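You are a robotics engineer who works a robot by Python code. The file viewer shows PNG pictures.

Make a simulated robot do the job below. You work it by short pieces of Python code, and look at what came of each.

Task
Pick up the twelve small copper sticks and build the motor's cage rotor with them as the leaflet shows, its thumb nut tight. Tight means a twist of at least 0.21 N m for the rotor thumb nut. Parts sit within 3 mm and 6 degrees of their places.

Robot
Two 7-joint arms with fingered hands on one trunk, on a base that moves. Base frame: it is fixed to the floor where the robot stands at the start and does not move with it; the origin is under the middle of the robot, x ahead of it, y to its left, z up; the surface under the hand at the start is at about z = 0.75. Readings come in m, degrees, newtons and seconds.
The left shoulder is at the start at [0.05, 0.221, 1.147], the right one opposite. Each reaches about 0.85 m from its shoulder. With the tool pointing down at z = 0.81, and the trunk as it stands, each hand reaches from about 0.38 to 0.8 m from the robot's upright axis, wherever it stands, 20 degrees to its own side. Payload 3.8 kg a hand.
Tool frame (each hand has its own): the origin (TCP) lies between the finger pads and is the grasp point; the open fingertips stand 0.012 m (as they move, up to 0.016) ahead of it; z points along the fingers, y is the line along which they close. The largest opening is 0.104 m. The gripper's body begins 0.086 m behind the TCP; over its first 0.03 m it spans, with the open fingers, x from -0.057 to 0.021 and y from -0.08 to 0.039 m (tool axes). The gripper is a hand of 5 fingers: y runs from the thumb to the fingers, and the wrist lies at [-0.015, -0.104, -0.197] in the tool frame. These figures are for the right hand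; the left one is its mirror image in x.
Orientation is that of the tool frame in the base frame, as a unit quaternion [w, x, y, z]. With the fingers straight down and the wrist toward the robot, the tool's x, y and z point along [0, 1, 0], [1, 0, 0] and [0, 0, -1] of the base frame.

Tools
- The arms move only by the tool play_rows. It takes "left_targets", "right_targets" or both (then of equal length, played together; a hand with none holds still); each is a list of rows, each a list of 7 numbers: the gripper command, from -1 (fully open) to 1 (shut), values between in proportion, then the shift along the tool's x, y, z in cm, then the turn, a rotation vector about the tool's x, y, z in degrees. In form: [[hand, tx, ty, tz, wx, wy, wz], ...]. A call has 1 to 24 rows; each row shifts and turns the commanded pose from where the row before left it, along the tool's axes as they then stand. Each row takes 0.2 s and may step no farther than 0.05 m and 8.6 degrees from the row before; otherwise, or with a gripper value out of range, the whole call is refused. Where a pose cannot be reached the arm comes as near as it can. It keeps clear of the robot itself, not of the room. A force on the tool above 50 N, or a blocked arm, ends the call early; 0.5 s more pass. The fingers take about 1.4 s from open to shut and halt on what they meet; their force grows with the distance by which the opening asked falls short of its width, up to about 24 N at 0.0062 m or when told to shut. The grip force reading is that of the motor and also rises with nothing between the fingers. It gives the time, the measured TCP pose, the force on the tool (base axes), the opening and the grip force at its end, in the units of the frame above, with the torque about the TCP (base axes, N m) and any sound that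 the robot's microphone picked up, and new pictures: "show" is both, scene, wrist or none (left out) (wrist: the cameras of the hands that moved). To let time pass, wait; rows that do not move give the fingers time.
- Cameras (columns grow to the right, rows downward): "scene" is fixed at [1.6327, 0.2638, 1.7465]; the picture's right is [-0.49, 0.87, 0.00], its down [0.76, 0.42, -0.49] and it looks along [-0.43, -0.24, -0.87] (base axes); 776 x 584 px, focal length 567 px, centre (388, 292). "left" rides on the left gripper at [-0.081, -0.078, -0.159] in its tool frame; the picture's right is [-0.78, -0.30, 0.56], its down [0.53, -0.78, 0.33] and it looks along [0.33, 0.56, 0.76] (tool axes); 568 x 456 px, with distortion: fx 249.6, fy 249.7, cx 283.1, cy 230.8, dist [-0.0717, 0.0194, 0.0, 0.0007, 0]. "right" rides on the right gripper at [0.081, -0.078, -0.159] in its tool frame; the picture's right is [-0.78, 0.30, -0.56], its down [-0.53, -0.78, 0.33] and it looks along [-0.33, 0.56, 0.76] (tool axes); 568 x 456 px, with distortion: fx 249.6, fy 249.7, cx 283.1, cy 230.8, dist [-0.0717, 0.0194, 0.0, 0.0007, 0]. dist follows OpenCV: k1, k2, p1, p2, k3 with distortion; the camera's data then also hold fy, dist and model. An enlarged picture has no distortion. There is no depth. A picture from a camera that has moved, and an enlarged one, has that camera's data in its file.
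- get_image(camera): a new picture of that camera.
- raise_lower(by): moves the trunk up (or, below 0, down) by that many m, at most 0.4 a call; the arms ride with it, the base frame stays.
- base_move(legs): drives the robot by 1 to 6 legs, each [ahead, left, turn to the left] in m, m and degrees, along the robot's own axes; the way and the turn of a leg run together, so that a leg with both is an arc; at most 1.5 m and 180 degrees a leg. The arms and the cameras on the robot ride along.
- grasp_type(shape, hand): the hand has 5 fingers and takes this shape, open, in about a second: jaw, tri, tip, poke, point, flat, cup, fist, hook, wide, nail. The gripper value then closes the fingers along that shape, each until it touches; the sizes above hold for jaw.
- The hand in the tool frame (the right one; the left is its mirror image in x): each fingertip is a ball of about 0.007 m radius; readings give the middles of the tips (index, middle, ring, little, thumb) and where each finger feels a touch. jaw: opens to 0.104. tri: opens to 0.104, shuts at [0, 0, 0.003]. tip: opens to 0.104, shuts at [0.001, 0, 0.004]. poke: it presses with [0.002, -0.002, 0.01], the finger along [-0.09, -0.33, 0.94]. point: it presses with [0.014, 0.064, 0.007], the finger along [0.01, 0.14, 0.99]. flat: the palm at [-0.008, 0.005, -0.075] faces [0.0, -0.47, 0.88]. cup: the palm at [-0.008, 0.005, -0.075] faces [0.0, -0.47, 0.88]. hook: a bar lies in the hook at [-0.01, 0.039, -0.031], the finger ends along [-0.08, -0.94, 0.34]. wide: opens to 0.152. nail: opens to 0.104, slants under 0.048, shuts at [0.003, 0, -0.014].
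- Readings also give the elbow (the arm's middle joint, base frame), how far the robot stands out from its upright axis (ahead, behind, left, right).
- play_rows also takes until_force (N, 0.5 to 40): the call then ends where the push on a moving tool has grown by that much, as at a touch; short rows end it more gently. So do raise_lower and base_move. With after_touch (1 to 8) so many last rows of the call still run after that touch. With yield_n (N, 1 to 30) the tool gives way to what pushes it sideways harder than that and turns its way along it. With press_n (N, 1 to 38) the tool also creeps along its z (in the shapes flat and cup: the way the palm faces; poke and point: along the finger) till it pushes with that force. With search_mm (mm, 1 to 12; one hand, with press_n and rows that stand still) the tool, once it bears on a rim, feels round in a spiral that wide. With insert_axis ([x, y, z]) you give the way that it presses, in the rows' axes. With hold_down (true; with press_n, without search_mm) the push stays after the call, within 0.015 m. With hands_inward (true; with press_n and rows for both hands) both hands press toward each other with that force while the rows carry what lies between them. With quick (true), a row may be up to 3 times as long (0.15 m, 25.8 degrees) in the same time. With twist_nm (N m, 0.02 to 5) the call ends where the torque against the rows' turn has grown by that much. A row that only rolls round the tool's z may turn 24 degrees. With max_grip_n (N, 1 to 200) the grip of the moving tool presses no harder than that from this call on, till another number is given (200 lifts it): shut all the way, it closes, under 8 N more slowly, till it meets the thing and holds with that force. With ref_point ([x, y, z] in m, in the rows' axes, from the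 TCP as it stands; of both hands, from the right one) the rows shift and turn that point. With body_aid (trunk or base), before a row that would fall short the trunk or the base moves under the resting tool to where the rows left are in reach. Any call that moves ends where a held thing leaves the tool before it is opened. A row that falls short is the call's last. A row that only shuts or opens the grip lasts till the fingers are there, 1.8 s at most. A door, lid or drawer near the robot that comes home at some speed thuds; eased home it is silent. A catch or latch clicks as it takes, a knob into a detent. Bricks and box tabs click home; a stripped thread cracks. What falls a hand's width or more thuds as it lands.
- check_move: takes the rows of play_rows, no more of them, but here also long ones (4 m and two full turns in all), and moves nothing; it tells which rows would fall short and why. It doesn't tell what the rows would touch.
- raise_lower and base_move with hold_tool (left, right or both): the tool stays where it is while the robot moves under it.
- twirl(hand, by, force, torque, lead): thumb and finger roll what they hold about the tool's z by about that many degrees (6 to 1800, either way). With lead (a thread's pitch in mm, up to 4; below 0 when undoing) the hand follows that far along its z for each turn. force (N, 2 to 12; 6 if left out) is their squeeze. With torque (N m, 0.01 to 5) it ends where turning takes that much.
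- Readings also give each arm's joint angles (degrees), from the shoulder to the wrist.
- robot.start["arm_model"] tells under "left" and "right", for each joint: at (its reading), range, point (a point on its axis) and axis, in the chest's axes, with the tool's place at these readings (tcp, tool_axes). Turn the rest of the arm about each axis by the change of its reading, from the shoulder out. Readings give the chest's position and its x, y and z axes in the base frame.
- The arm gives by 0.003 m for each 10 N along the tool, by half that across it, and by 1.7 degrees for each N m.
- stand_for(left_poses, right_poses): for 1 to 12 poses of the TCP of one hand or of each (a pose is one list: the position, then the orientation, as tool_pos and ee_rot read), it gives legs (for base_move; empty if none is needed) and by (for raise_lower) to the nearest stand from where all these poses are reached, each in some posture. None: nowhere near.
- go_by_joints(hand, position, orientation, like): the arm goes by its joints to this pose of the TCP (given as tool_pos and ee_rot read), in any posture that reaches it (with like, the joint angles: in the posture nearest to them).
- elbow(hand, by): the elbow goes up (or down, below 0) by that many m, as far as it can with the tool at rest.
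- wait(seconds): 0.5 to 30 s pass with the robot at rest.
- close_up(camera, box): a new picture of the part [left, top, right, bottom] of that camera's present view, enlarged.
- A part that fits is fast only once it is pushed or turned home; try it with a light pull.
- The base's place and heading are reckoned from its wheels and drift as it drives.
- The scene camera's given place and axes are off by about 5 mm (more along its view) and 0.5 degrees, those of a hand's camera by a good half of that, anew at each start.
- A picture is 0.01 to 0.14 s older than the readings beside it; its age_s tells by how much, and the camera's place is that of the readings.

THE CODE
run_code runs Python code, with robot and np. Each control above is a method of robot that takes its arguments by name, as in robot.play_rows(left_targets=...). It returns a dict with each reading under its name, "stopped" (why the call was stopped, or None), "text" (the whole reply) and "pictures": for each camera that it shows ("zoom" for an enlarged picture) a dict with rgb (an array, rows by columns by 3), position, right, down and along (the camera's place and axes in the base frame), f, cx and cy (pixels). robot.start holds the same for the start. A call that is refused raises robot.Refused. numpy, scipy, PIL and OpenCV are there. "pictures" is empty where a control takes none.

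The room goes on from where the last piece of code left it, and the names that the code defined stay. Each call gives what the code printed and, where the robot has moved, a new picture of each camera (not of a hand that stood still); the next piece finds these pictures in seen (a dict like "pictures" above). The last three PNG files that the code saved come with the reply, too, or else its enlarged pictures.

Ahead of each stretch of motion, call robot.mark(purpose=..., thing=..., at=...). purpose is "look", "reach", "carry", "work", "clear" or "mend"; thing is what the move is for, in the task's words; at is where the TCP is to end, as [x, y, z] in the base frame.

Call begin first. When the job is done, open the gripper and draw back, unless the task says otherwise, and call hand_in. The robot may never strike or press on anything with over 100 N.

Request:
begin()

```text
The code runs in /workdir/runs/start0.
clock: 0.0
left_tool_pos: [0.5018, 0.2098, 0.9955]
left_ee_rot: [-0.001, 0.708, 0.706, 0.0]
left_force: [-0.2, 0.2, 0.1]
left_ft_torque: [-0.02, 0.0, -0.04]
left_opening: 0.1035
left_gripper_force: 0.0
left_shape: jaw
left_fingertips: [[-0.0057, 0.0587, 0.0031], [0.0111, 0.0594, 0.0033], [0.0285, 0.0599, -0.0006], [0.043, 0.0565, -0.0187], [-0.0002, -0.059, 0.0015]]
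left_joint angles: [62.5, 58.1, -42.0, 123.1, 53.4, -90.5, 49.4]
left_elbow: [0.2016, 0.457, 1.067]
right_tool_pos: [0.4336, -0.1655, 0.9732]
right_ee_rot: [0.0, 0.707, 0.707, 0.0]
right_force: [0.4, -0.5, -0.3]
right_ft_torque: [0.0, 0.02, 0.01]
right_opening: 0.1037
right_gripper_force: 0.1
right_shape: jaw
right_fingertips: [[0.0066, 0.0578, 0.0027], [-0.0108, 0.0587, 0.0039], [-0.0281, 0.059, 0.0001], [-0.043, 0.0576, -0.0196], [0.0002, -0.0588, 0.0017]]
right_joint angles: [58.1, 58.1, -43.7, 137.5, -130.8, 95.9, -118.7]
right_elbow: [0.1965, -0.4572, 1.0522]
trunk travel left (down, up): [-0.225, 0.231]
robot x, y, heading: [-0.0014, -0.0023, 0.1]
stands out: [0.577, 0.316, 0.536, 0.531]
chest position: [0.0116, 0.0002, 1.1508]
chest axes: [[0.99, 0.0, -0.1411], [0.0, 1.0, 0.0], [0.1411, 0.0, 0.99]]
at 0 s; pictures: scene, right, left
```

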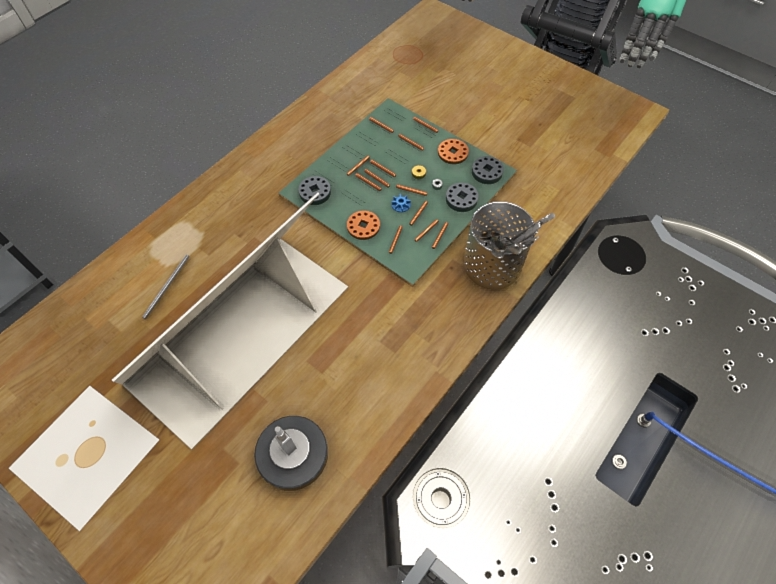

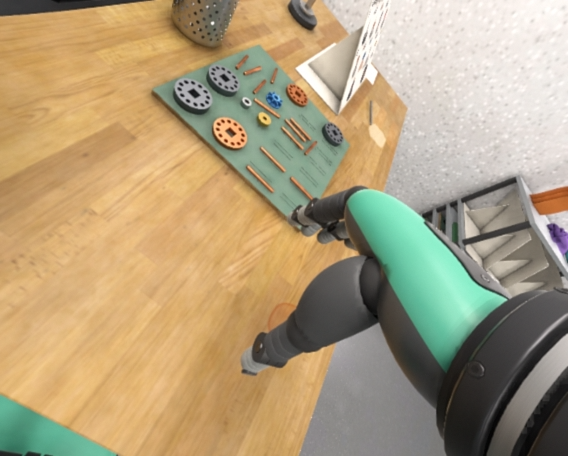

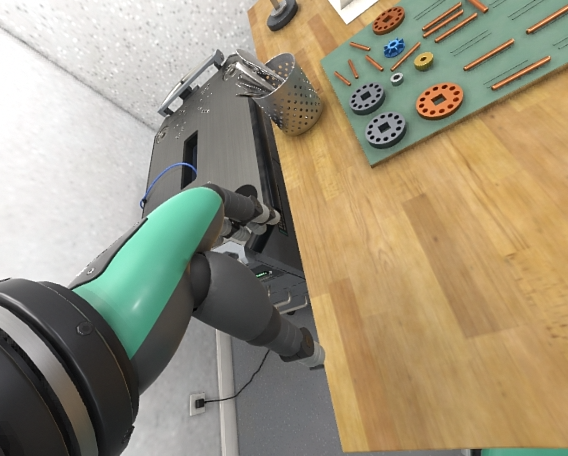

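```python
import numpy as np, cv2
from PIL import Image
print(robot.start.keys())
print(robot.start['text'])
for k,v in robot.start['pictures'].items():
    print(k,{a:(b if a!='rgb' else b.shape) for a,b in v.items()})
print(robot.start['arm_model'])
r=robot.close_up(camera='scene',box=[270,90,530,290])
Image.fromarray(r['pictures']['zoom']['rgb']).save('a.png')
print({a:(b if a!='rgb' else b.shape) for a,b in r['pictures']['zoom'].items()})
r2=robot.close_up(camera='scene',box=[230,400,350,500])
Image.fromarray(r2['pictures']['zoom']['rgb']).save('b.png')
r3=robot.close_up(camera='right',box=[270,0,420,130])
Image.fromarray(r3['pictures']['zoom']['rgb']).save('c.png')
```

```text
dict_keys(['stopped', 'text', 'clock', 'left_tool_pos', 'left_ee_rot', 'left_force', 'left_ft_torque', 'left_opening', 'left_gripper_force', 'left_shape', 'left_fingertips', 'left_joint angles', 'left_elbow', 'right_tool_pos', 'right_ee_rot', 'right_force', 'right_ft_torque', 'right_opening', 'right_gripper_force', 'right_shape', 'right_fingertips', 'right_joint angles', 'right_elbow', 'trunk travel left (down, up)', 'robot x, y, heading', 'stands out', 'chest position', 'chest axes', 'pictures', 'arm_model'])
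clock: 0.0
left_tool_pos: [0.5018, 0.2098, 0.9955]
left_ee_rot: [-0.001, 0.708, 0.706, 0.0]
left_force: [-0.2, 0.2, 0.1]
left_ft_torque: [-0.02, 0.0, -0.04]
left_opening: 0.1035
left_gripper_force: 0.0
left_shape: jaw
left_fingertips: [[-0.0057, 0.0587, 0.0031], [0.0111, 0.0594, 0.0033], [0.0285, 0.0599, -0.0006], [0.043, 0.0565, -0.0187], [-0.0002, -0.059, 0.0015]]
left_joint angles: [62.5, 58.1, -42.0, 123.1, 53.4, -90.5, 49.4]
left_elbow: [0.2016, 0.457, 1.067]
right_tool_pos: [0.4336, -0.1655, 0.9732]
right_ee_rot: [0.0, 0.707, 0.707, 0.0]
right_force: [0.4, -0.5, -0.3]
right_ft_torque: [0.0, 0.02, 0.01]
right_opening: 0.1037
right_gripper_force: 0.1
right_shape: jaw
right_fingertips: [[0.0066, 0.0578, 0.0027], [-0.0108, 0.0587, 0.0039], [-0.0281, 0.059, 0.0001], [-0.043, 0.0576, -0.0196], [0.0002, -0.0588, 0.0017]]
right_joint angles: [58.1, 58.1, -43.7, 137.5, -130.8, 95.9, -118.7]
right_elbow: [0.1965, -0.4572, 1.0522]
trunk travel left (down, up): [-0.225, 0.231]
robot x, y, heading: [-0.0014, -0.0023, 0.1]
stands out: [0.577, 0.316, 0.536, 0.531]
chest position: [0.0116, 0.0002, 1.1508]
chest axes: [[0.99, 0.0, -0.1411], [0.0, 1.0, 0.0], [0.1411, 0.0, 0.99]]
scene {'position': array([1.6327, 0.2638, 1.7465]), 'right': array([-0.4868,  0.8735,  0.    ]), 'down': array([ 0.7594,  0.4231, -0.4943]), 'along': array([-0.4318, -0.2406, -0.8693]), 'f': 566.9, 'cx': 388.0, 'cy': 292.0, 'age_s': 0.123, 'rgb': (584, 776, 3)}
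right {'position': array([ 0.3548, -0.0859,  1.1327]), 'right': array([ 0.2951, -0.7756,  0.558 ]), 'down': array([-0.7768, -0.5348, -0.3326]), 'along': array([ 0.5564, -0.3353, -0.7602]), 'f': 249.6, 'cx': 283.1, 'cy': 230.8, 'fy': 249.7, 'dist': array([-0.0717,  0.0194,  0.    ,  0.0007,  0.    ]), 'model': 'radial', 'age_s': 0.111, 'rgb': (456, 568, 3)}
left {'position': array([0.4224, 0.1288, 1.1526]), 'right': array([-0.295 , -0.7762, -0.5572]), 'down': array([-0.7773,  0.5342, -0.3324]), 'along': array([ 0.5557,  0.3351, -0.7609]), 'f': 249.6, 'cx': 283.1, 'cy': 230.8, 'fy': 249.7, 'dist': array([-0.0717,  0.0194,  0.    ,  0.0007,  0.    ]), 'model': 'radial', 'age_s': 0.133, 'rgb': (456, 568, 3)}
{'left': {'at': [62.55, 58.1, -41.97, 123.07, 53.4, -90.47, 49.42], 'range': [[-66.0, 170.0], [-23.0, 147.0], [-147.0, 147.0], [2.0, 144.0], [-164.0, 164.0], [-115.0, 115.0], [-172.0, 172.0]], 'point': [[0.0397, 0.1521, 0.0002], [0.0397, 0.2211, 0.0002], [0.0808, 0.2955, -0.0211], [0.2017, 0.4586, -0.0591], [0.2746, 0.3942, -0.0097], [0.3757, 0.2248, 0.0943], [0.4146, 0.2248, 0.0555]], 'axis': [[0.0, -1.0, 0.0], [0.4608, 0.0, 0.8875], [-0.469, -0.849, 0.2435], [0.2521, -0.3929, -0.8844], [-0.4534, 0.7594, -0.4666], [-0.536, -0.6506, -0.538], [-0.7084, 0.0, 0.7058]], 'slides': [False, False, False, False, False, False, False], 'tcp': [0.5069, 0.2098, -0.0862], 'tool_axes': [[-0.0001, 1.0, -0.0001], [0.99, 0.0001, 0.1409], [0.1409, -0.0001, -0.99]]}, 'right': {'at': [58.05, 58.05, -43.74, 137.46, -130.83, 95.9, -118.69], 'range': [[-66.0, 170.0], [-23.0, 147.0], [-147.0, 147.0], [2.0, 144.0], [-164.0, 164.0], [-115.0, 115.0], [-172.0, 172.0]], 'point': [[0.0397, -0.1521, 0.0002], [0.0397, -0.2211, 0.0002], [0.079, -0.2955, -0.0243], [0.1969, -0.4581, -0.0725], [0.2528, -0.3755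, -0.0284], [0.3117, -0.1809, 0.0633], [0.3506, -0.1809, 0.0244]], 'axis': [[0.0, -1.0, 0.0], [-0.5289, 0.0, -0.8487], [0.4491, -0.8485, -0.2799], [-0.1546, -0.3823, 0.911], [0.2642, 0.8725, 0.411], [-0.6192, 0.4802, -0.6213], [0.7084, 0.0001, -0.7058]], 'slides': [False, False, False, False, False, False, False], 'tcp': [0.4429, -0.1659, -0.1173], 'tool_axes': [[-0.0001, 1.0, 0.0001], [0.99, 0.0001, 0.141], [0.141, 0.0001, -0.99]]}}
{'position': array([1.6327, 0.2638, 1.7465]), 'right': array([-0.4868,  0.8735,  0.    ]), 'down': array([ 0.7594,  0.4231, -0.4943]), 'along': array([-0.4318, -0.2406, -0.8693]), 'f': 1655.5, 'cx': 353.0, 'cy': 589.8, 'age_s': 0.123, 'rgb': (584, 776, 3)}
at 0 s; pictures: a.png, b.png, c.png
```

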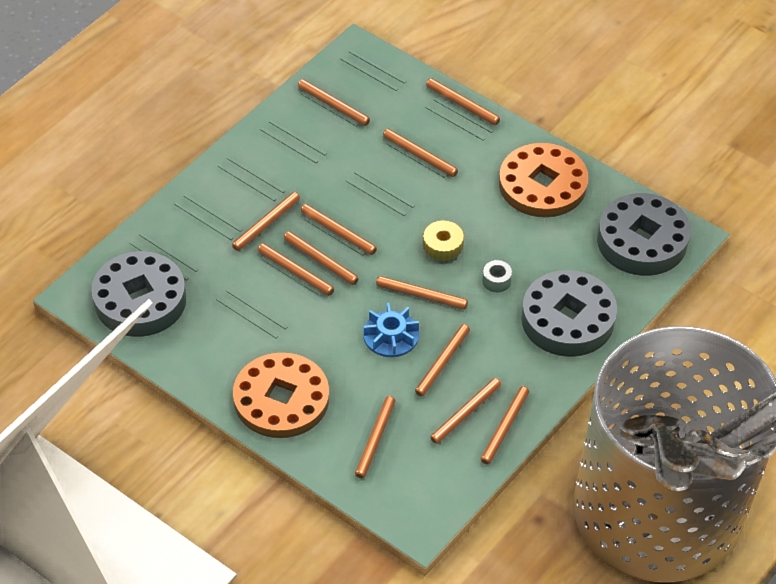

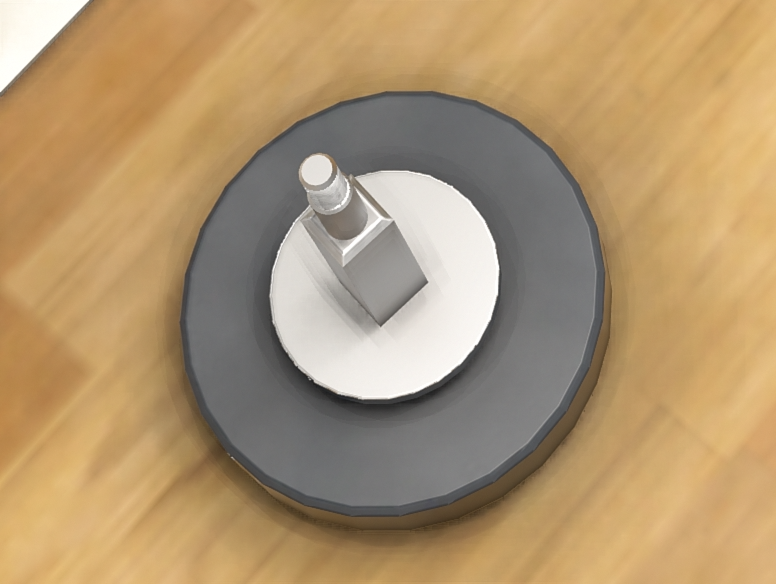

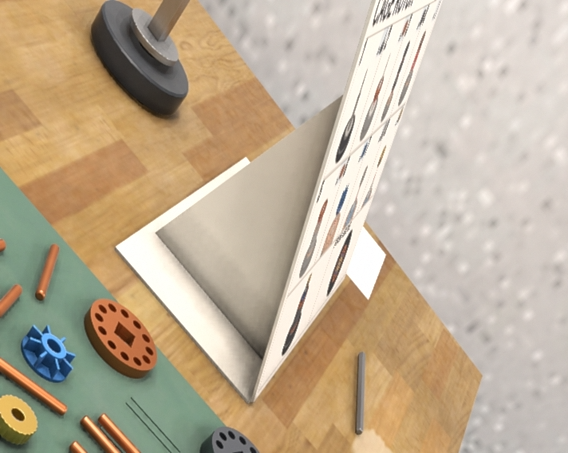

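```python
def ray(cam,u,v):
    if 'dist' in cam and cam.get('dist') is not None:
        K=np.array([[cam['f'],0,cam['cx']],[0,cam.get('fy',cam['f']),cam['cy']],[0,0,1]])
        p=cv2.undistortPoints(np.array([[[u,v]]],float),K,np.array(cam['dist'],float))[0,0]
        x,y=p
    else:
        x=(u-cam['cx'])/cam['f']; y=(v-cam['cy'])/cam.get('fy',cam['f'])
    d=np.array(cam['along'])+x*np.array(cam['right'])+y*np.array(cam['down'])
    return np.array(cam['position']),d/np.linalg.norm(d)
def onz(cam,u,v,z):
    p,d=ray(cam,u,v); return p+d*(z-p[2])/d[2]
def proj(cam,P):
    P=np.atleast_2d(np.array(P,float))-np.array(cam['position'])
    X=np.stack([P@cam['right'],P@cam['down'],P@cam['along']],1)
    x=X[:,0]/X[:,2]; y=X[:,1]/X[:,2]
    if cam.get('dist') is not None:
        k1,k2,p1,p2,k3=cam['dist']; r2=x*x+y*y; f=1+k1*r2+k2*r2*r2+k3*r2**3
        x,y=x*f+2*p1*x*y+p2*(r2+2*x*x), y*f+p1*(r2+2*y*y)+2*p2*x*y
    return np.stack([cam['cx']+cam['f']*x,cam['cy']+cam.get('fy',cam['f'])*y],1)
def tri(obs):
    A=np.zeros((3,3));b=np.zeros(3);R=[]
    for c,u,v in obs:
        p,d=ray(c,u,v);M=np.eye(3)-np.outer(d,d);A+=M;b+=M@p;R.append((M,p))
    X=np.linalg.solve(A,b)
    return X,[round(float(np.linalg.norm(M@(X-p)))*1000,2) for M,p in R]
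np.set_printoptions(precision=4,suppress=True,linewidth=160)
S0=robot.start['pictures']['scene'];R0=robot.start['pictures']['right'];L0=robot.start['pictures']['left']
for n,(u,v) in dict(tc1=(669,110),tc2=(430,0),te=(0,332),te2=(297,583),m1=(388,98),m2=(517,171),m3=(412,284),m4=(279,194),cup=(492,265),arb=(291,458),l1=(279,238),l2=(347,287),l3=(192,447),l4=(124,386),pen1=(187,257),pen2=(146,317),paper=(85,455),far=(82,583),far2=(0,486)).items():
    print(n,onz(S0,u,v,0.75))
print(tri([(S0,453,149),(R0,230,132),(L0,440,99)]))
print(tri([(S0,487,167),(R0,193,93),(L0,386,127)]))
print(tri([(S0,363,222),(R0,297,94),(L0,389,19)]))
r3=robot.close_up(camera='right',box=[325,0,405,110])
Image.fromarray(r3['pictures']['zoom']['rgb']).save('c.png')
```

```text
tc1 [0.3469 0.3431 0.75  ]
tc2 [ 0.2401 -0.3746  0.75  ]
te [ 1.5831 -0.6274  0.75  ]
te2 [1.6648 0.1186 0.75  ]
m1 [ 0.6483 -0.2847  0.75  ]
m2 [0.7134 0.0914 0.75  ]
m3 [1.0975 0.0216 0.75  ]
m4 [ 1.0359 -0.3486  0.75  ]
cup [0.9761 0.1454 0.75  ]
arb [1.5087 0.0022 0.75  ]
l1 [ 1.1351 -0.2802  0.75  ]
l2 [ 1.1681 -0.0905  0.75  ]
l3 [ 1.5773 -0.1597  0.75  ]
l4 [ 1.5498 -0.3409  0.75  ]
pen1 [ 1.2691 -0.421   0.75  ]
pen2 [ 1.4197 -0.4014  0.75  ]
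paper [ 1.6787 -0.3134  0.75  ]
far [ 1.8286 -0.1753  0.75  ]
far2 [ 1.7874 -0.4018  0.75  ]
(array([ 0.7431, -0.0613,  0.7708]), [1.31, 2.07, 0.86])
(array([0.7595, 0.032 , 0.7763]), [0.36, 1.23, 1.13])
(array([ 1.0246, -0.1367,  0.7706]), [0.66, 2.83, 2.51])
at 0 s; pictures: c.png
```

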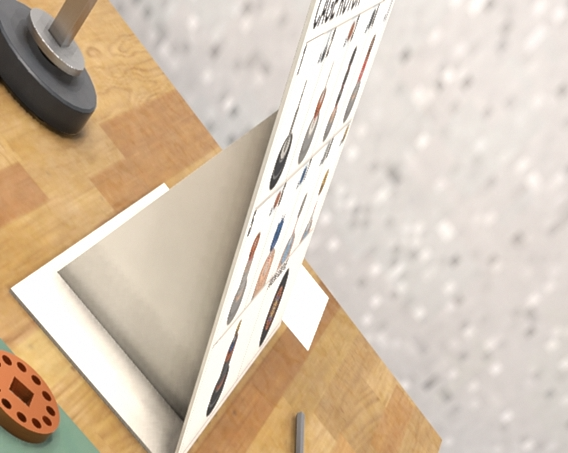

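```python
def up(rgb,s=2): return cv2.resize(rgb,None,fx=s,fy=s,interpolation=cv2.INTER_CUBIC)
Image.fromarray(up(S0['rgb'])).save('a.png')
Image.fromarray(up(R0['rgb'],2.5)).save('b.png')
Image.fromarray(up(L0['rgb'],2.5)).save('c.png')
```

```text
at 0 s; pictures: a.png, b.png, c.png
```

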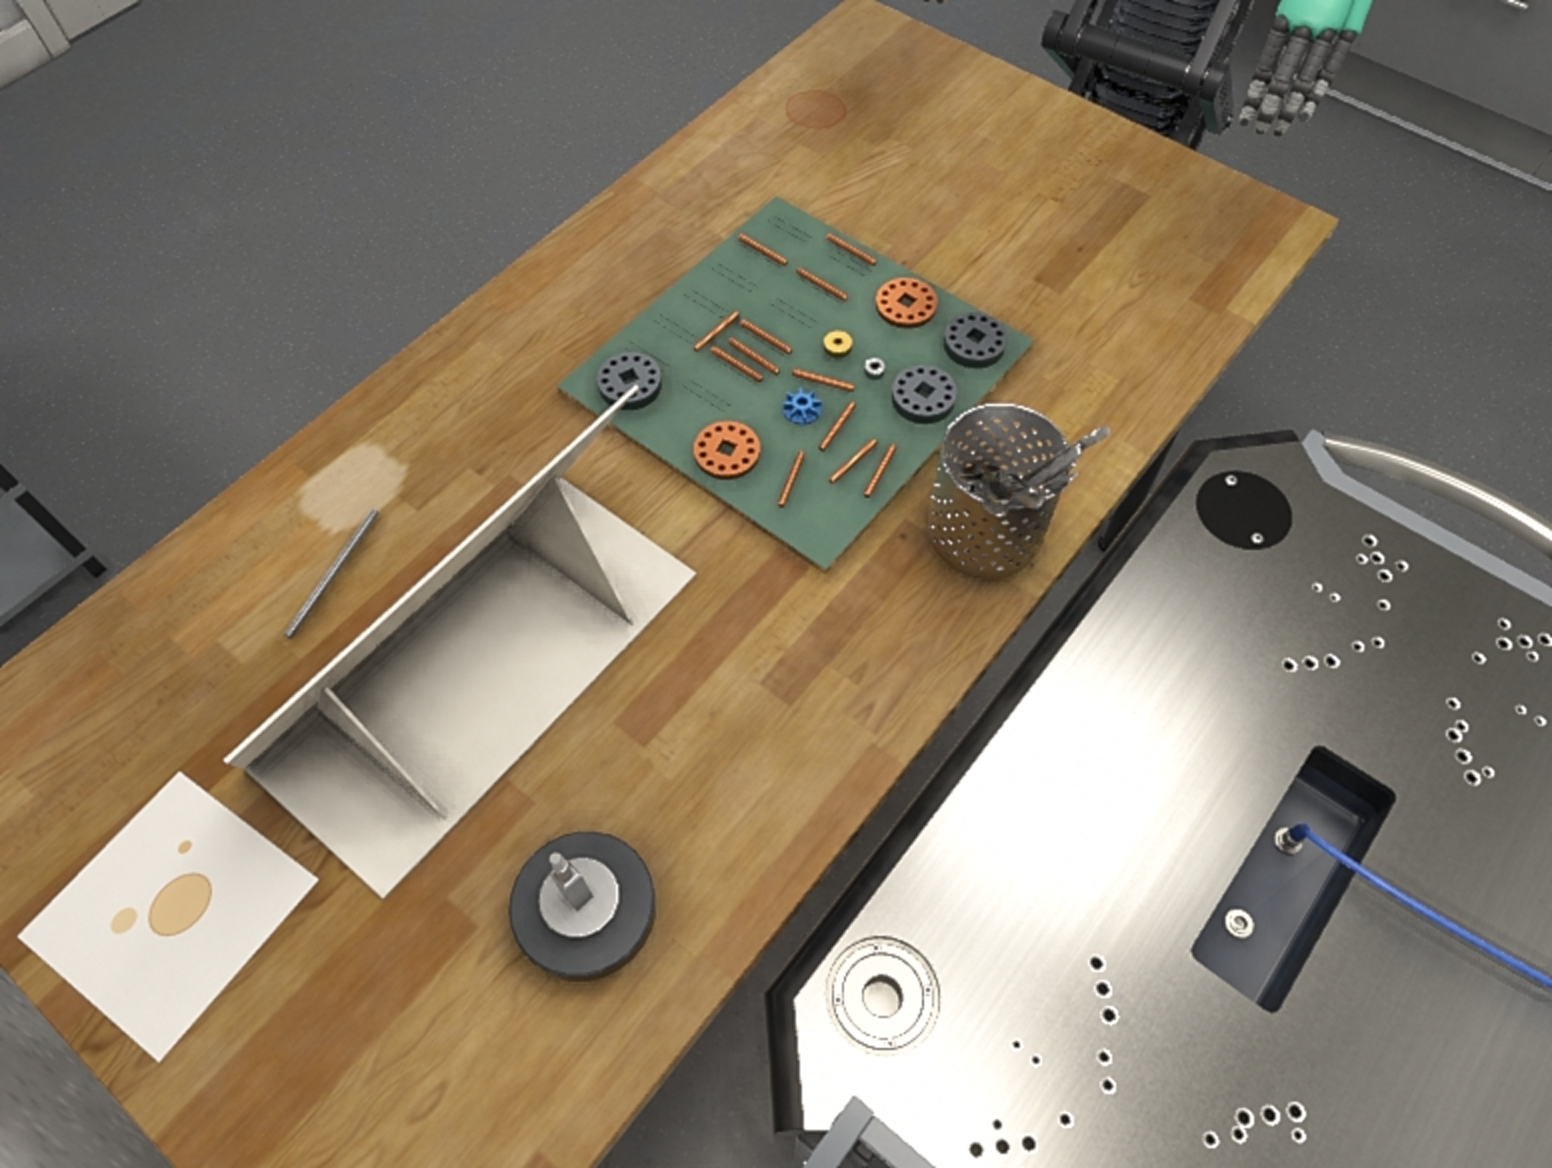

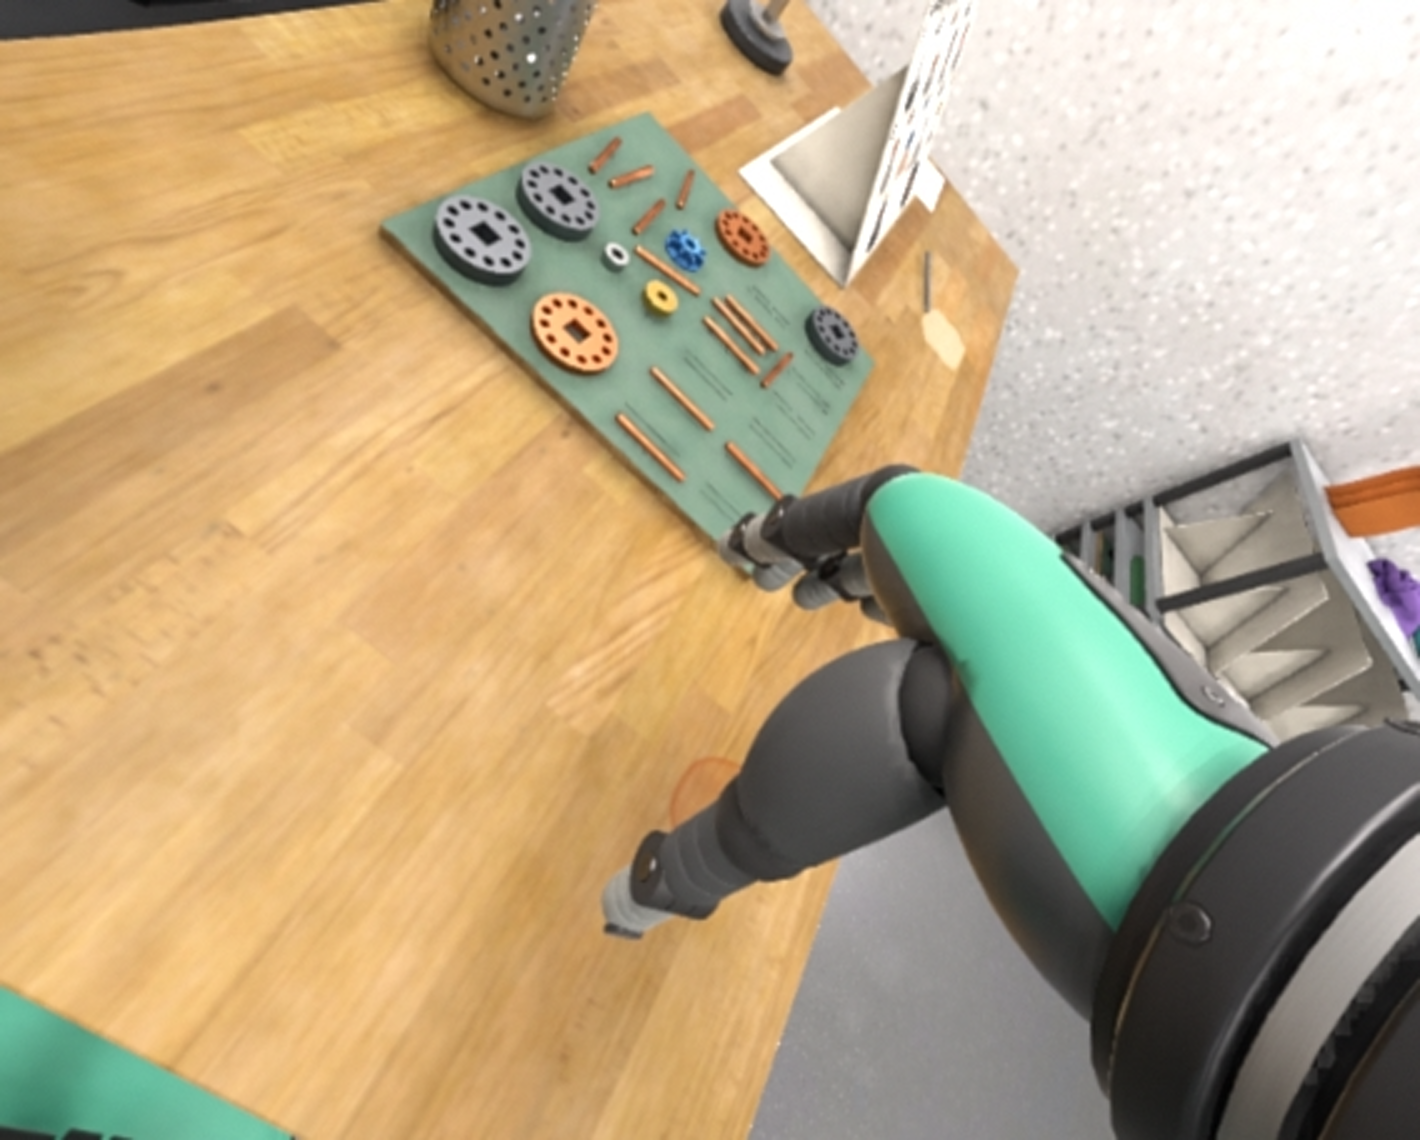

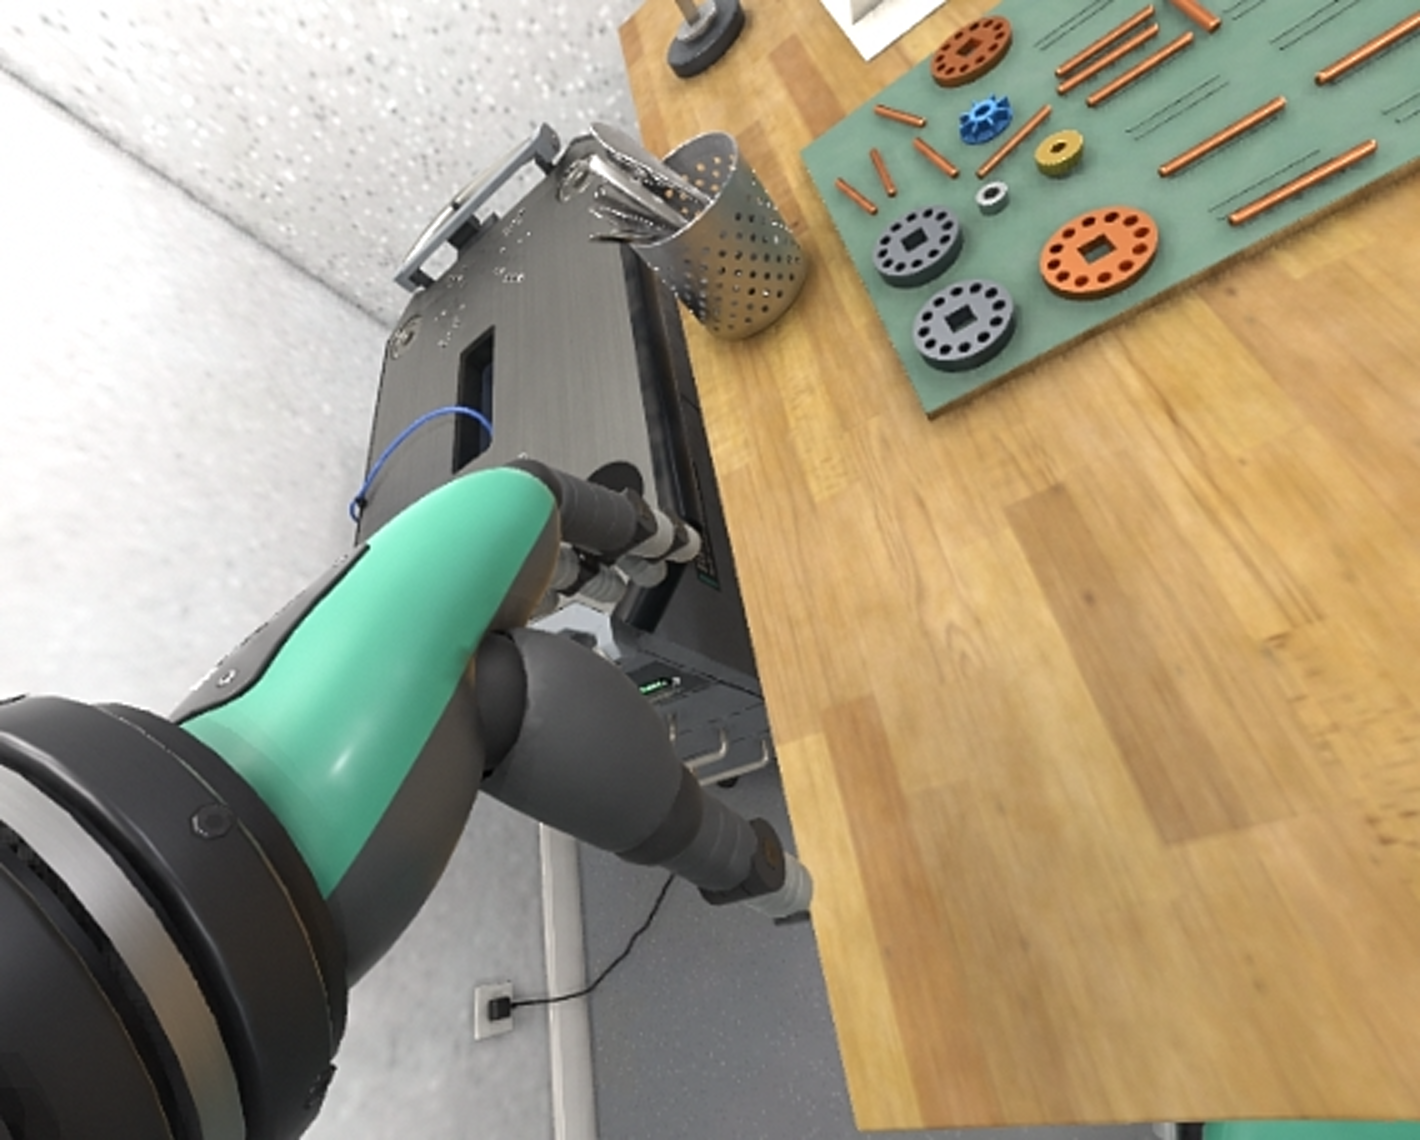

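```python
print('ring',tri([(S0,441,497),(L0,229,72)]))
print('leaflet base corner',tri([(S0,347,287),(R0,740/2.5,173/2.5),(L0,868/2.5,60/2.5)]))
print('leaflet front corner',tri([(S0,279,238),(R0,846/2.5,287/2.5)]))
print('table far right corner',onz(R0,1019/2.5,270/2.5,0.75))
print('table far left corner',onz(L0,618/2.5,28/2.5,0.75))
print('table near left corner',onz(L0,858/2.5,1130/2.5,0.75))
print('edge right',onz(R0,750/2.5,1139/2.5,0.75),onz(R0,962/2.5,475/2.5,0.75))
print('mat',tri([(S0,517,171),(R0,382/2.5,224/2.5),(L0,930/2.5,413/2.5)]),tri([(S0,414,282),(R0,650/2.5,113/2.5),(L0,801/2.5,150/2.5)]))
for z in (0,0.1,0.2,0.4):
    print(z,'shelf',onz(S0,51,287,z),onz(S0,0,233,z),onz(S0,0,315,z),'cab',onz(S0,0,43,z),onz(S0,62,5,z),'wall',onz(S0,660,48,z),onz(S0,775,95,z))
for z in (0.9,1.0,1.05,1.1):
    print(z,onz(S0,317,194,z),onz(S0,113,380,z))
for z in (0.9,1.2,1.5,1.8):
    print(z,onz(R0,1297/2.5,440/2.5,z))
print(ray(R0,1297/2.5,440/2.5),ray(R0,1058/2.5,540/2.5),ray(R0,1320/2.5,562/2.5),ray(R0,1158/2.5,603/2.5))
r=robot.close_up(camera='right',box=[400,150,568,330]);Image.fromarray(r['pictures']['zoom']['rgb']).save('a.png')
r=robot.close_up(camera='scene',box=[0,180,200,360]);Image.fromarray(r['pictures']['zoom']['rgb']).save('b.png')
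r=robot.close_up(camera='scene',box=[480,0,700,140]);Image.fromarray(r['pictures']['zoom']['rgb']).save('c.png')
```

```text
ring (array([1.4439, 0.265 , 0.7753]), [6.81, 6.81])
leaflet base corner (array([ 1.169 , -0.0938,  0.75  ]), [3.43, 7.4, 4.2])
leaflet front corner (array([ 1.1358, -0.2841,  0.7539]), [5.27, 5.27])
table far right corner [ 1.7422 -0.6683  0.75  ]
table far left corner [1.8603 0.0844 0.75  ]
table near left corner [0.3415 0.3405 0.75  ]
edge right [ 0.2964 -0.4171  0.75  ] [ 1.0049 -0.5426  0.75  ]
mat (array([0.7211, 0.0897, 0.7574]), [3.09, 3.27, 1.49]) (array([1.0995, 0.022 , 0.7625]), [4.2, 7.47, 3.44])
0 shelf [ 1.3316 -1.2781  0.    ] [ 1.2533 -1.6207 -0.    ] [ 1.4995 -1.349   0.    ] cab [ 0.4754 -2.4791  0.    ] [ 0.1196 -2.4364  0.    ] wall [-1.0067  0.2542  0.    ] [-0.9413  0.7863  0.    ]
0.1 shelf [ 1.3488 -1.1898  0.1   ] [ 1.275  -1.5128  0.1   ] [ 1.5072 -1.2567  0.1   ] cab [ 0.5416 -2.3221  0.1   ] [ 0.2063 -2.2818  0.1   ] wall [-0.8556  0.2548  0.1   ] [-0.7939  0.7564  0.1   ]
0.2 shelf [ 1.3661 -1.1015  0.2   ] [ 1.2968 -1.4049  0.2   ] [ 1.5148 -1.1643  0.2   ] cab [ 0.6079 -2.165   0.2   ] [ 0.2929 -2.1272  0.2   ] wall [-0.7045  0.2553  0.2   ] [-0.6465  0.7265  0.2   ]
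0.4 shelf [ 1.4006 -0.9249  0.4   ] [ 1.3402 -1.1891  0.4   ] [ 1.53   -0.9796  0.4   ] cab [ 0.7404 -1.8509  0.4   ] [ 0.4662 -1.818   0.4   ] wall [-0.4022  0.2564  0.4   ] [-0.3518  0.6666  0.4   ]
0.9 [ 1.0905 -0.1932  0.9   ] [ 1.5631 -0.2719  0.9   ]
1.0 [ 1.1545 -0.1392  1.    ] [ 1.5713 -0.2086  1.    ]
1.05 [ 1.1865 -0.1122  1.05  ] [ 1.5754 -0.1769  1.05  ]
1.1 [ 1.2186 -0.0852  1.1   ] [ 1.5796 -0.1453  1.1   ]
0.9 [ 2.2338 -1.8803  0.9   ]
1.2 [-0.1886  0.4331  1.2   ]
1.5 [-2.6111  2.7464  1.5   ]
1.8 [-5.0336  5.0597  1.8   ]
(array([ 0.3548, -0.0859,  1.1327]), array([ 0.7203, -0.6879, -0.0892])) (array([ 0.3548, -0.0859,  1.1327]), array([ 0.6694, -0.6476, -0.3642])) (array([ 0.3548, -0.0859,  1.1327]), array([ 0.6124, -0.7813, -0.1208])) (array([ 0.3548, -0.0859,  1.1327]), array([ 0.5953, -0.7505, -0.2872]))
at 0 s; pictures: a.png, b.png, c.png
```

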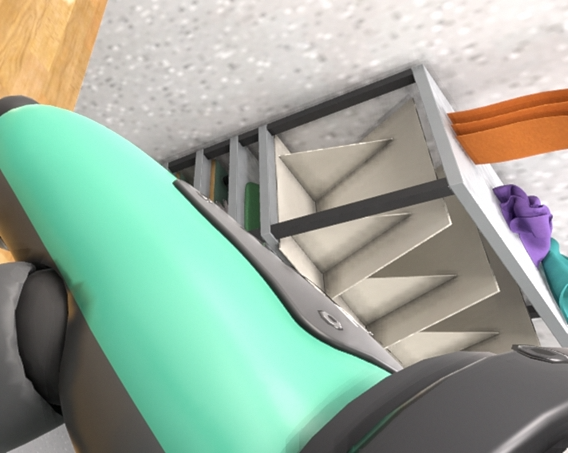

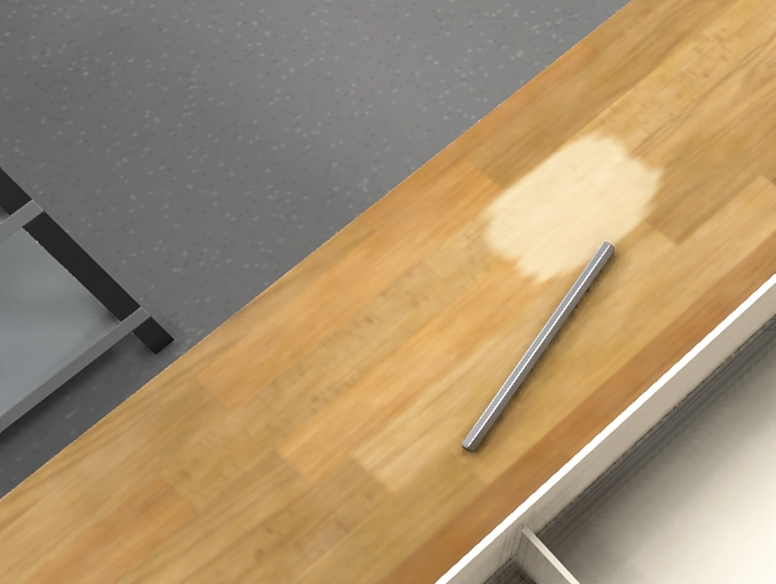

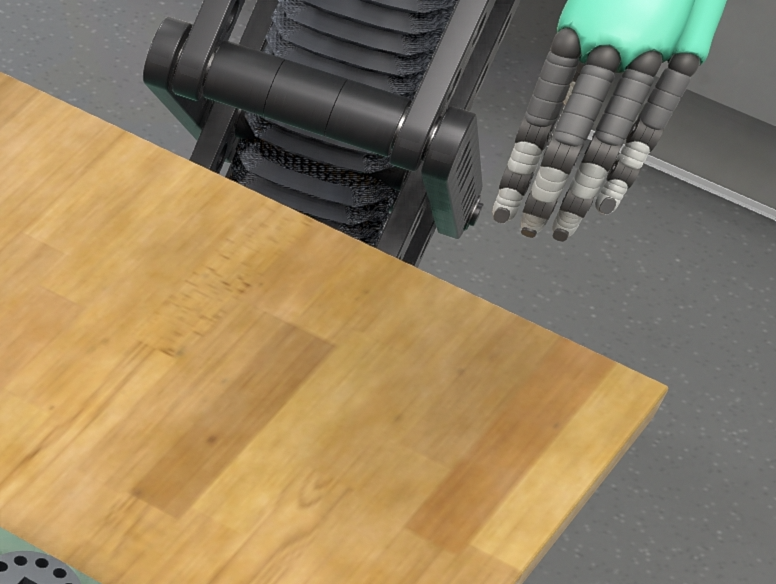

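```python
def zoom(cam,box,name=None):
    r=robot.close_up(camera=cam,box=[float(b) for b in box]); z=r['pictures']['zoom']
    if name: Image.fromarray(z['rgb']).save(name)
    return z
Z1=zoom('scene',[395,130,524,227],'a.png')
Z2=zoom('scene',[335,165,464,262],'b.png')
Z3=zoom('scene',[285,110,414,207],'c.png')
print(Z1['f'],Z2['f'],Z3['f'])
```

```text
3410.4 3410.4 3410.4
at 0 s; pictures: a.png, b.png, c.png
```

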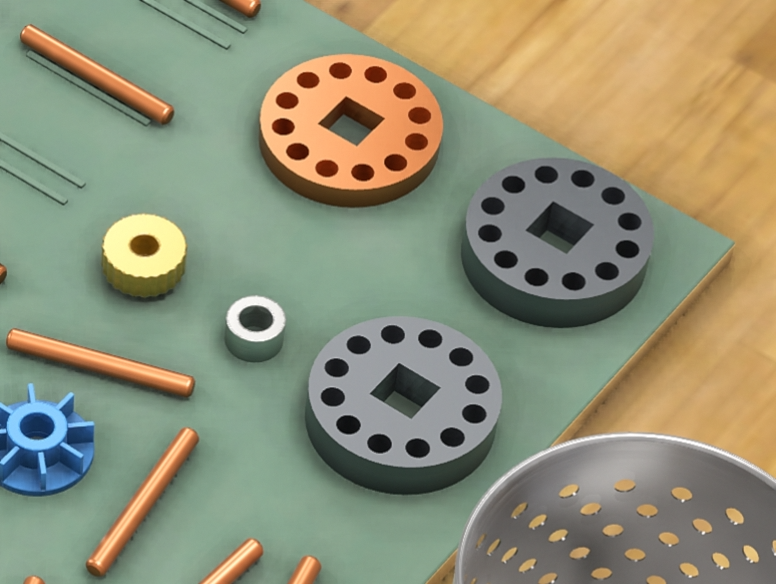

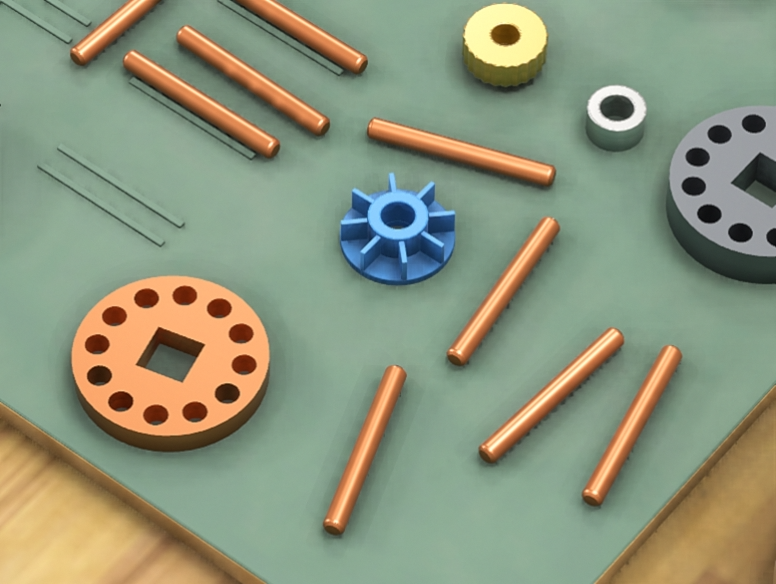

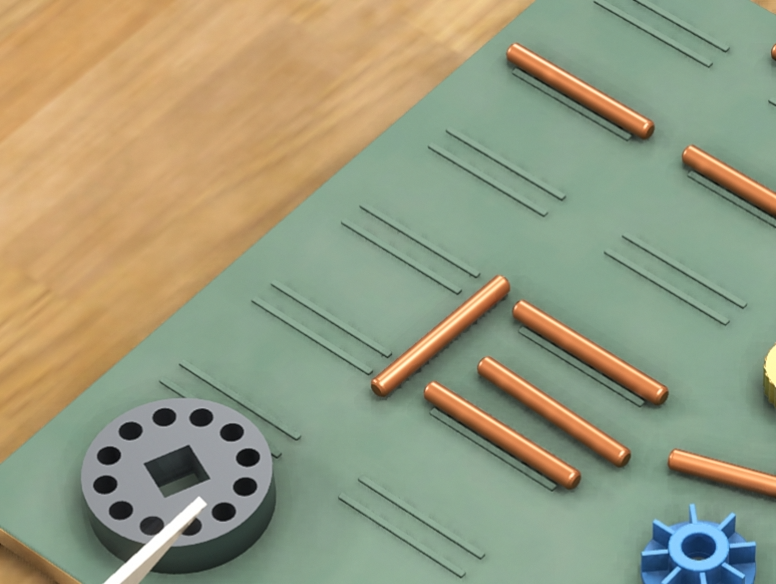

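```python
from scipy.spatial.transform import Rotation as Rot
def q2R(q): return Rot.from_quat([q[1],q[2],q[3],q[0]]).as_matrix()
def R2q(R):
    q=Rot.from_matrix(R).as_quat(); return [float(q[3]),float(q[0]),float(q[1]),float(q[2])]
Rdown=np.array([[0,1,0],[1,0,0],[0,0,-1.]])
def Rz(a): return Rot.from_euler('z',a,degrees=True).as_matrix()
def Ry(a): return Rot.from_euler('y',a,degrees=True).as_matrix()
def Rx(a): return Rot.from_euler('x',a,degrees=True).as_matrix()
for d in (0.7,0.75,0.8,0.85,0.9,1.0,1.2):
    r=robot.stand_for(right_poses=[[d,-0.22,0.87]+R2q(Rdown)])
    print(d,r['text'] if isinstance(r,dict) else r)
ZA=zoom('scene',[226,405,355,502],'a.png')
e1=onz(S0,0,332,0.75);e2=onz(S0,400,16,0.75);print(e1,e2,np.degrees(np.arctan2(*(e1-e2)[[1,0]])))
```

```text
0.7 legs: [[0.075, 0.0, 0.0]]
by: 0.0
0.75 legs: [[0.075, 0.0, 0.0]]
by: -0.1
0.8 legs: [[0.075, 0.0, 0.0], [0.0, 0.0, 15.0]]
by: -0.1
0.85 legs: [[0.075, 0.0, 0.0], [0.0, 0.0, 30.0]]
by: -0.1
0.9 legs: [[0.075, -0.075, 0.0], [0.0, 0.0, 60.0]]
by: -0.1
1.0 legs: [[0.525, -0.675, 0.0], [0.0, 0.0, 60.0]]
by: -0.1
1.2 legs: [[0.75, -0.675, 0.0], [0.0, 0.0, 60.0]]
by: -0.1
[ 1.5831 -0.6274  0.75  ] [ 0.3458 -0.4148  0.75  ] -9.747983139421828
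at 0 s; pictures: scene, a.png
```

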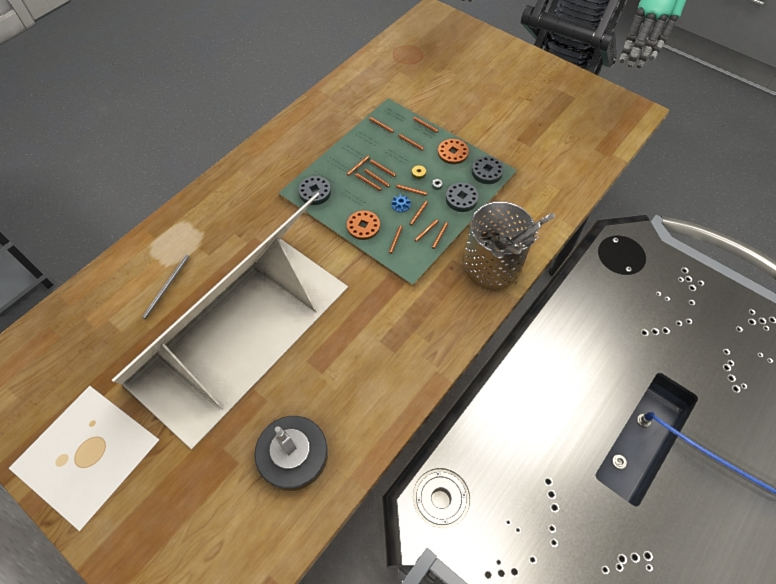

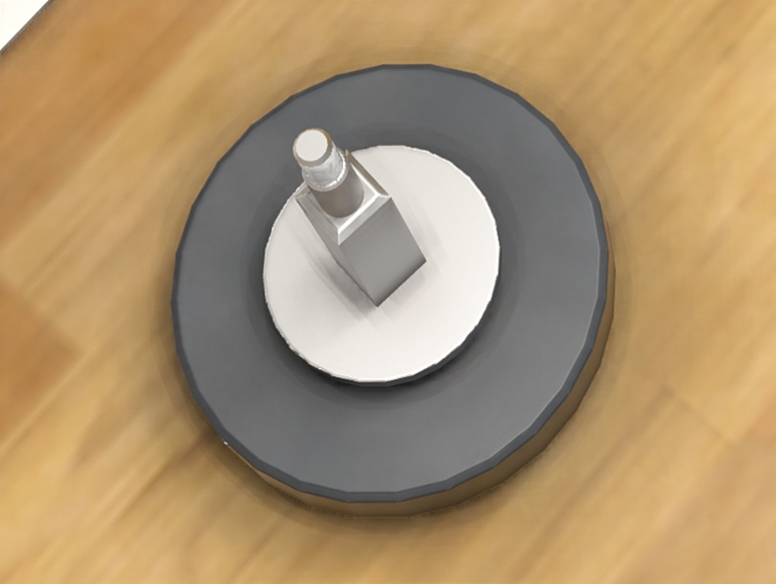

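```python
TH=-9.75
U=np.array([np.cos(np.radians(TH)),np.sin(np.radians(TH)),0]);V=np.array([-U[1],U[0],0])
O=np.array([0.3458,-0.4148,0])
c1=np.array([0.3469,0.3431,0]); O=O+U*((c1-O)@U)
def uv(P): P=np.array(list(P[:2])+[0.])-O; return np.array([P@U,P@V])
def W(u,v,z=0.): return O+u*U+v*V+np.array([0,0,z])
print(O,uv(c1))
print('base top',onz(ZA,391,283,0.77),'bottom',onz(ZA,398,298,0.75))
for z in (0.775,0.78,0.785,0.79): print(z,onz(ZA,381,263,z))
for z in (0.85,0.86,0.87): print(z,onz(ZA,343,197,z))
for z in (0.89,0.90,0.91,0.92): print(z,onz(ZA,313,146,z))
A0=onz(ZA,391,283,0.77);print(uv(A0))
for yaw in (50,65,80,95,110):
  for z in (0.88,0.95):
    r=robot.stand_for(right_poses=[[A0[0],A0[1],z]+R2q(Rz(yaw)@Rdown)])
    r2=robot.stand_for(left_poses=[[A0[0],A0[1],z]+R2q(Rz(yaw)@Rdown)])
    print(yaw,z,r['text'].replace('\n',' '),'|',r2['text'].replace('\n',' '))
```

```text
[ 0.2204 -0.3932  0.    ] [-0.      0.7471]
base top [1.5028 0.0018 0.77  ] bottom [1.5027 0.0006 0.75  ]
0.775 [ 1.5002 -0.0025  0.775 ]
0.78 [ 1.5009 -0.0011  0.78  ]
0.785 [1.5015 0.0003 0.785 ]
0.79 [1.5022 0.0017 0.79  ]
0.85 [ 1.5009 -0.0004  0.85  ]
0.86 [1.5024 0.0026 0.86  ]
0.87 [1.5038 0.0055 0.87  ]
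0.89 [ 1.4997 -0.0026  0.89  ]
0.9 [1.5013 0.0005 0.9   ]
0.91 [1.5028 0.0036 0.91  ]
0.92 [1.5044 0.0067 0.92  ]
[1.197  0.6065]
50 0.88 legs: [[1.05, -0.75, 0.0], [0.0, 0.0, 90.0]] by: -0.2 | legs: [[1.2, -0.75, 0.0]] by: -0.1
50 0.95 legs: [[1.2, -0.75, 0.0], [0.0, 0.0, 90.0]] by: -0.1 | legs: [[1.2, -0.75, 0.0]] by: -0.1
65 0.88 legs: [[1.2, -0.75, 0.0], [0.0, 0.0, 90.0]] by: -0.1 | legs: [[1.125, -0.75, 0.0]] by: -0.1
65 0.95 legs: [[1.2, -0.75, 0.0], [0.0, 0.0, 90.0]] by: -0.1 | legs: [[1.2, -0.75, 0.0]] by: -0.1
80 0.88 legs: [[1.2, -0.75, 0.0], [0.0, 0.0, 90.0]] by: -0.1 | legs: [[1.125, -0.75, 0.0]] by: -0.1
80 0.95 legs: [[1.2, -0.75, 0.0], [0.0, 0.0, 90.0]] by: -0.1 | legs: [[1.2, -0.75, 0.0]] by: -0.1
95 0.88 legs: [[1.2, -0.75, 0.0], [0.0, 0.0, 90.0]] by: -0.1 | legs: [[1.2, -0.75, 0.0]] by: -0.1
95 0.95 legs: [[1.2, -0.75, 0.0], [0.0, 0.0, 90.0]] by: -0.1 | legs: [[1.2, -0.75, 0.0]] by: -0.1
110 0.88 legs: [[1.2, -0.75, 0.0], [0.0, 0.0, 90.0]] by: -0.1 | legs: [[1.2, -0.75, 0.0]] by: -0.1
110 0.95 legs: None by: None | legs: [[1.2, -0.75, 0.0]] by: -0.1
at 0 s; pictures: scene
```

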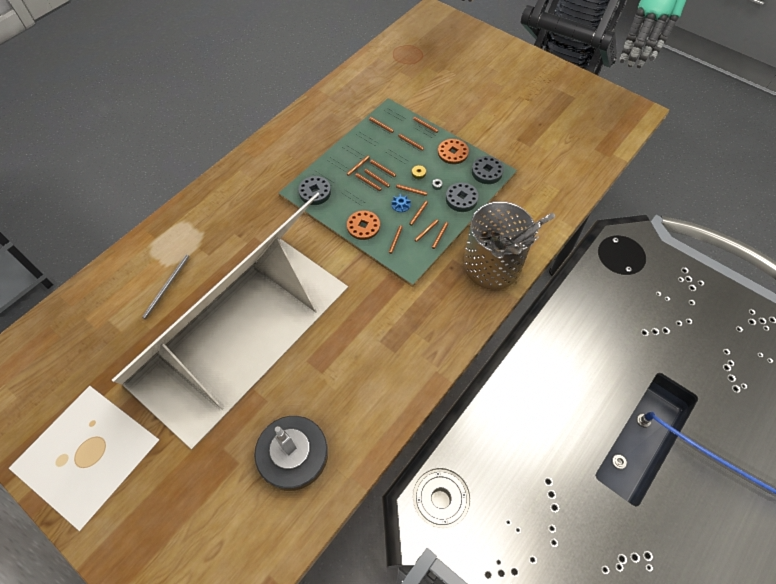

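```python
ZL=zoom('scene',[520,180,649,300],'a.png')
print('leg foot',uv(onz(S0,551,273,0)))
print('shelf',uv(onz(S0,51,287,0)),'cup',uv(onz(S0,492,265,0.75)),'pen',uv(onz(S0,187,257,0.754)),uv(onz(S0,146,317,0.754)))
for n,(u,v) in dict(m1=(388,98),m2=(517,171),m3=(413,282),m4=(279,193)).items(): print(n,uv(onz(S0,u,v,0.757)))
for n,(u,v) in dict(l1=(279,238),l2=(347,287),l3=(192,447),l4=(124,386)).items(): print(n,uv(onz(S0,u,v,0.753)))
for z in (0.99,1.0,1.01,1.02): print(z,uv(onz(S0,318,194,z)),uv(onz(S0,113,380,z)))
def se2log(p,q):
    th=np.radians(p[2]);d=np.array(q[:2])-np.array(p[:2])
    l=np.array([np.cos(th)*d[0]+np.sin(th)*d[1],-np.sin(th)*d[0]+np.cos(th)*d[1]])
    a=np.radians(q[2]-p[2])
    if abs(a)>1e-6:
        Vm=np.array([[np.sin(a),-(1-np.cos(a))],[1-np.cos(a),np.sin(a)]])/a
        l=np.linalg.solve(Vm,l)
    return [float(l[0]),float(l[1]),float(q[2]-p[2])]
def stand(u,v,phi): w=W(u,v); return [w[0],w[1],phi+TH]
pts=[[0,0,0],stand(-0.48,0.20,9.75),stand(0.15,-0.53,75),stand(0.62,-0.53,75)]
legs=[se2log(a,b) for a,b in zip(pts[:-1],pts[1:])];print(np.array(pts),legs)
```

```text
leg foot [0.0764 0.6723]
shelf [ 1.245  -0.6838] cup [0.6536 0.6588] pen [1.0392 0.1532] [1.1837 0.1979]
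m1 [0.4095 0.1844]
m2 [0.4099 0.5634]
m3 [0.7926 0.5584]
m4 [0.7975 0.1851]
l1 [0.8836 0.2682]
l2 [0.8839 0.4602]
l3 [1.2977 0.4612]
l4 [1.3012 0.2786]
0.99 [0.8712 0.4035] [1.3004 0.4044]
1.0 [0.8766 0.4099] [1.3002 0.4108]
1.01 [0.882  0.4163] [1.2999 0.4172]
1.02 [0.8874 0.4227] [1.2996 0.4235]
[[ 0.      0.      0.    ]
 [-0.2188 -0.1148  0.    ]
 [ 0.2785 -0.941  65.25  ]
 [ 0.7417 -1.0206 65.25  ]] [[-0.21882466406460918, -0.11484861316281225, 0.0], [-0.028086651059763657, -1.0180221583149698, 65.25], [0.12164495119818468, -0.45398513835586213, 0.0]]
at 0 s; pictures: a.png
```

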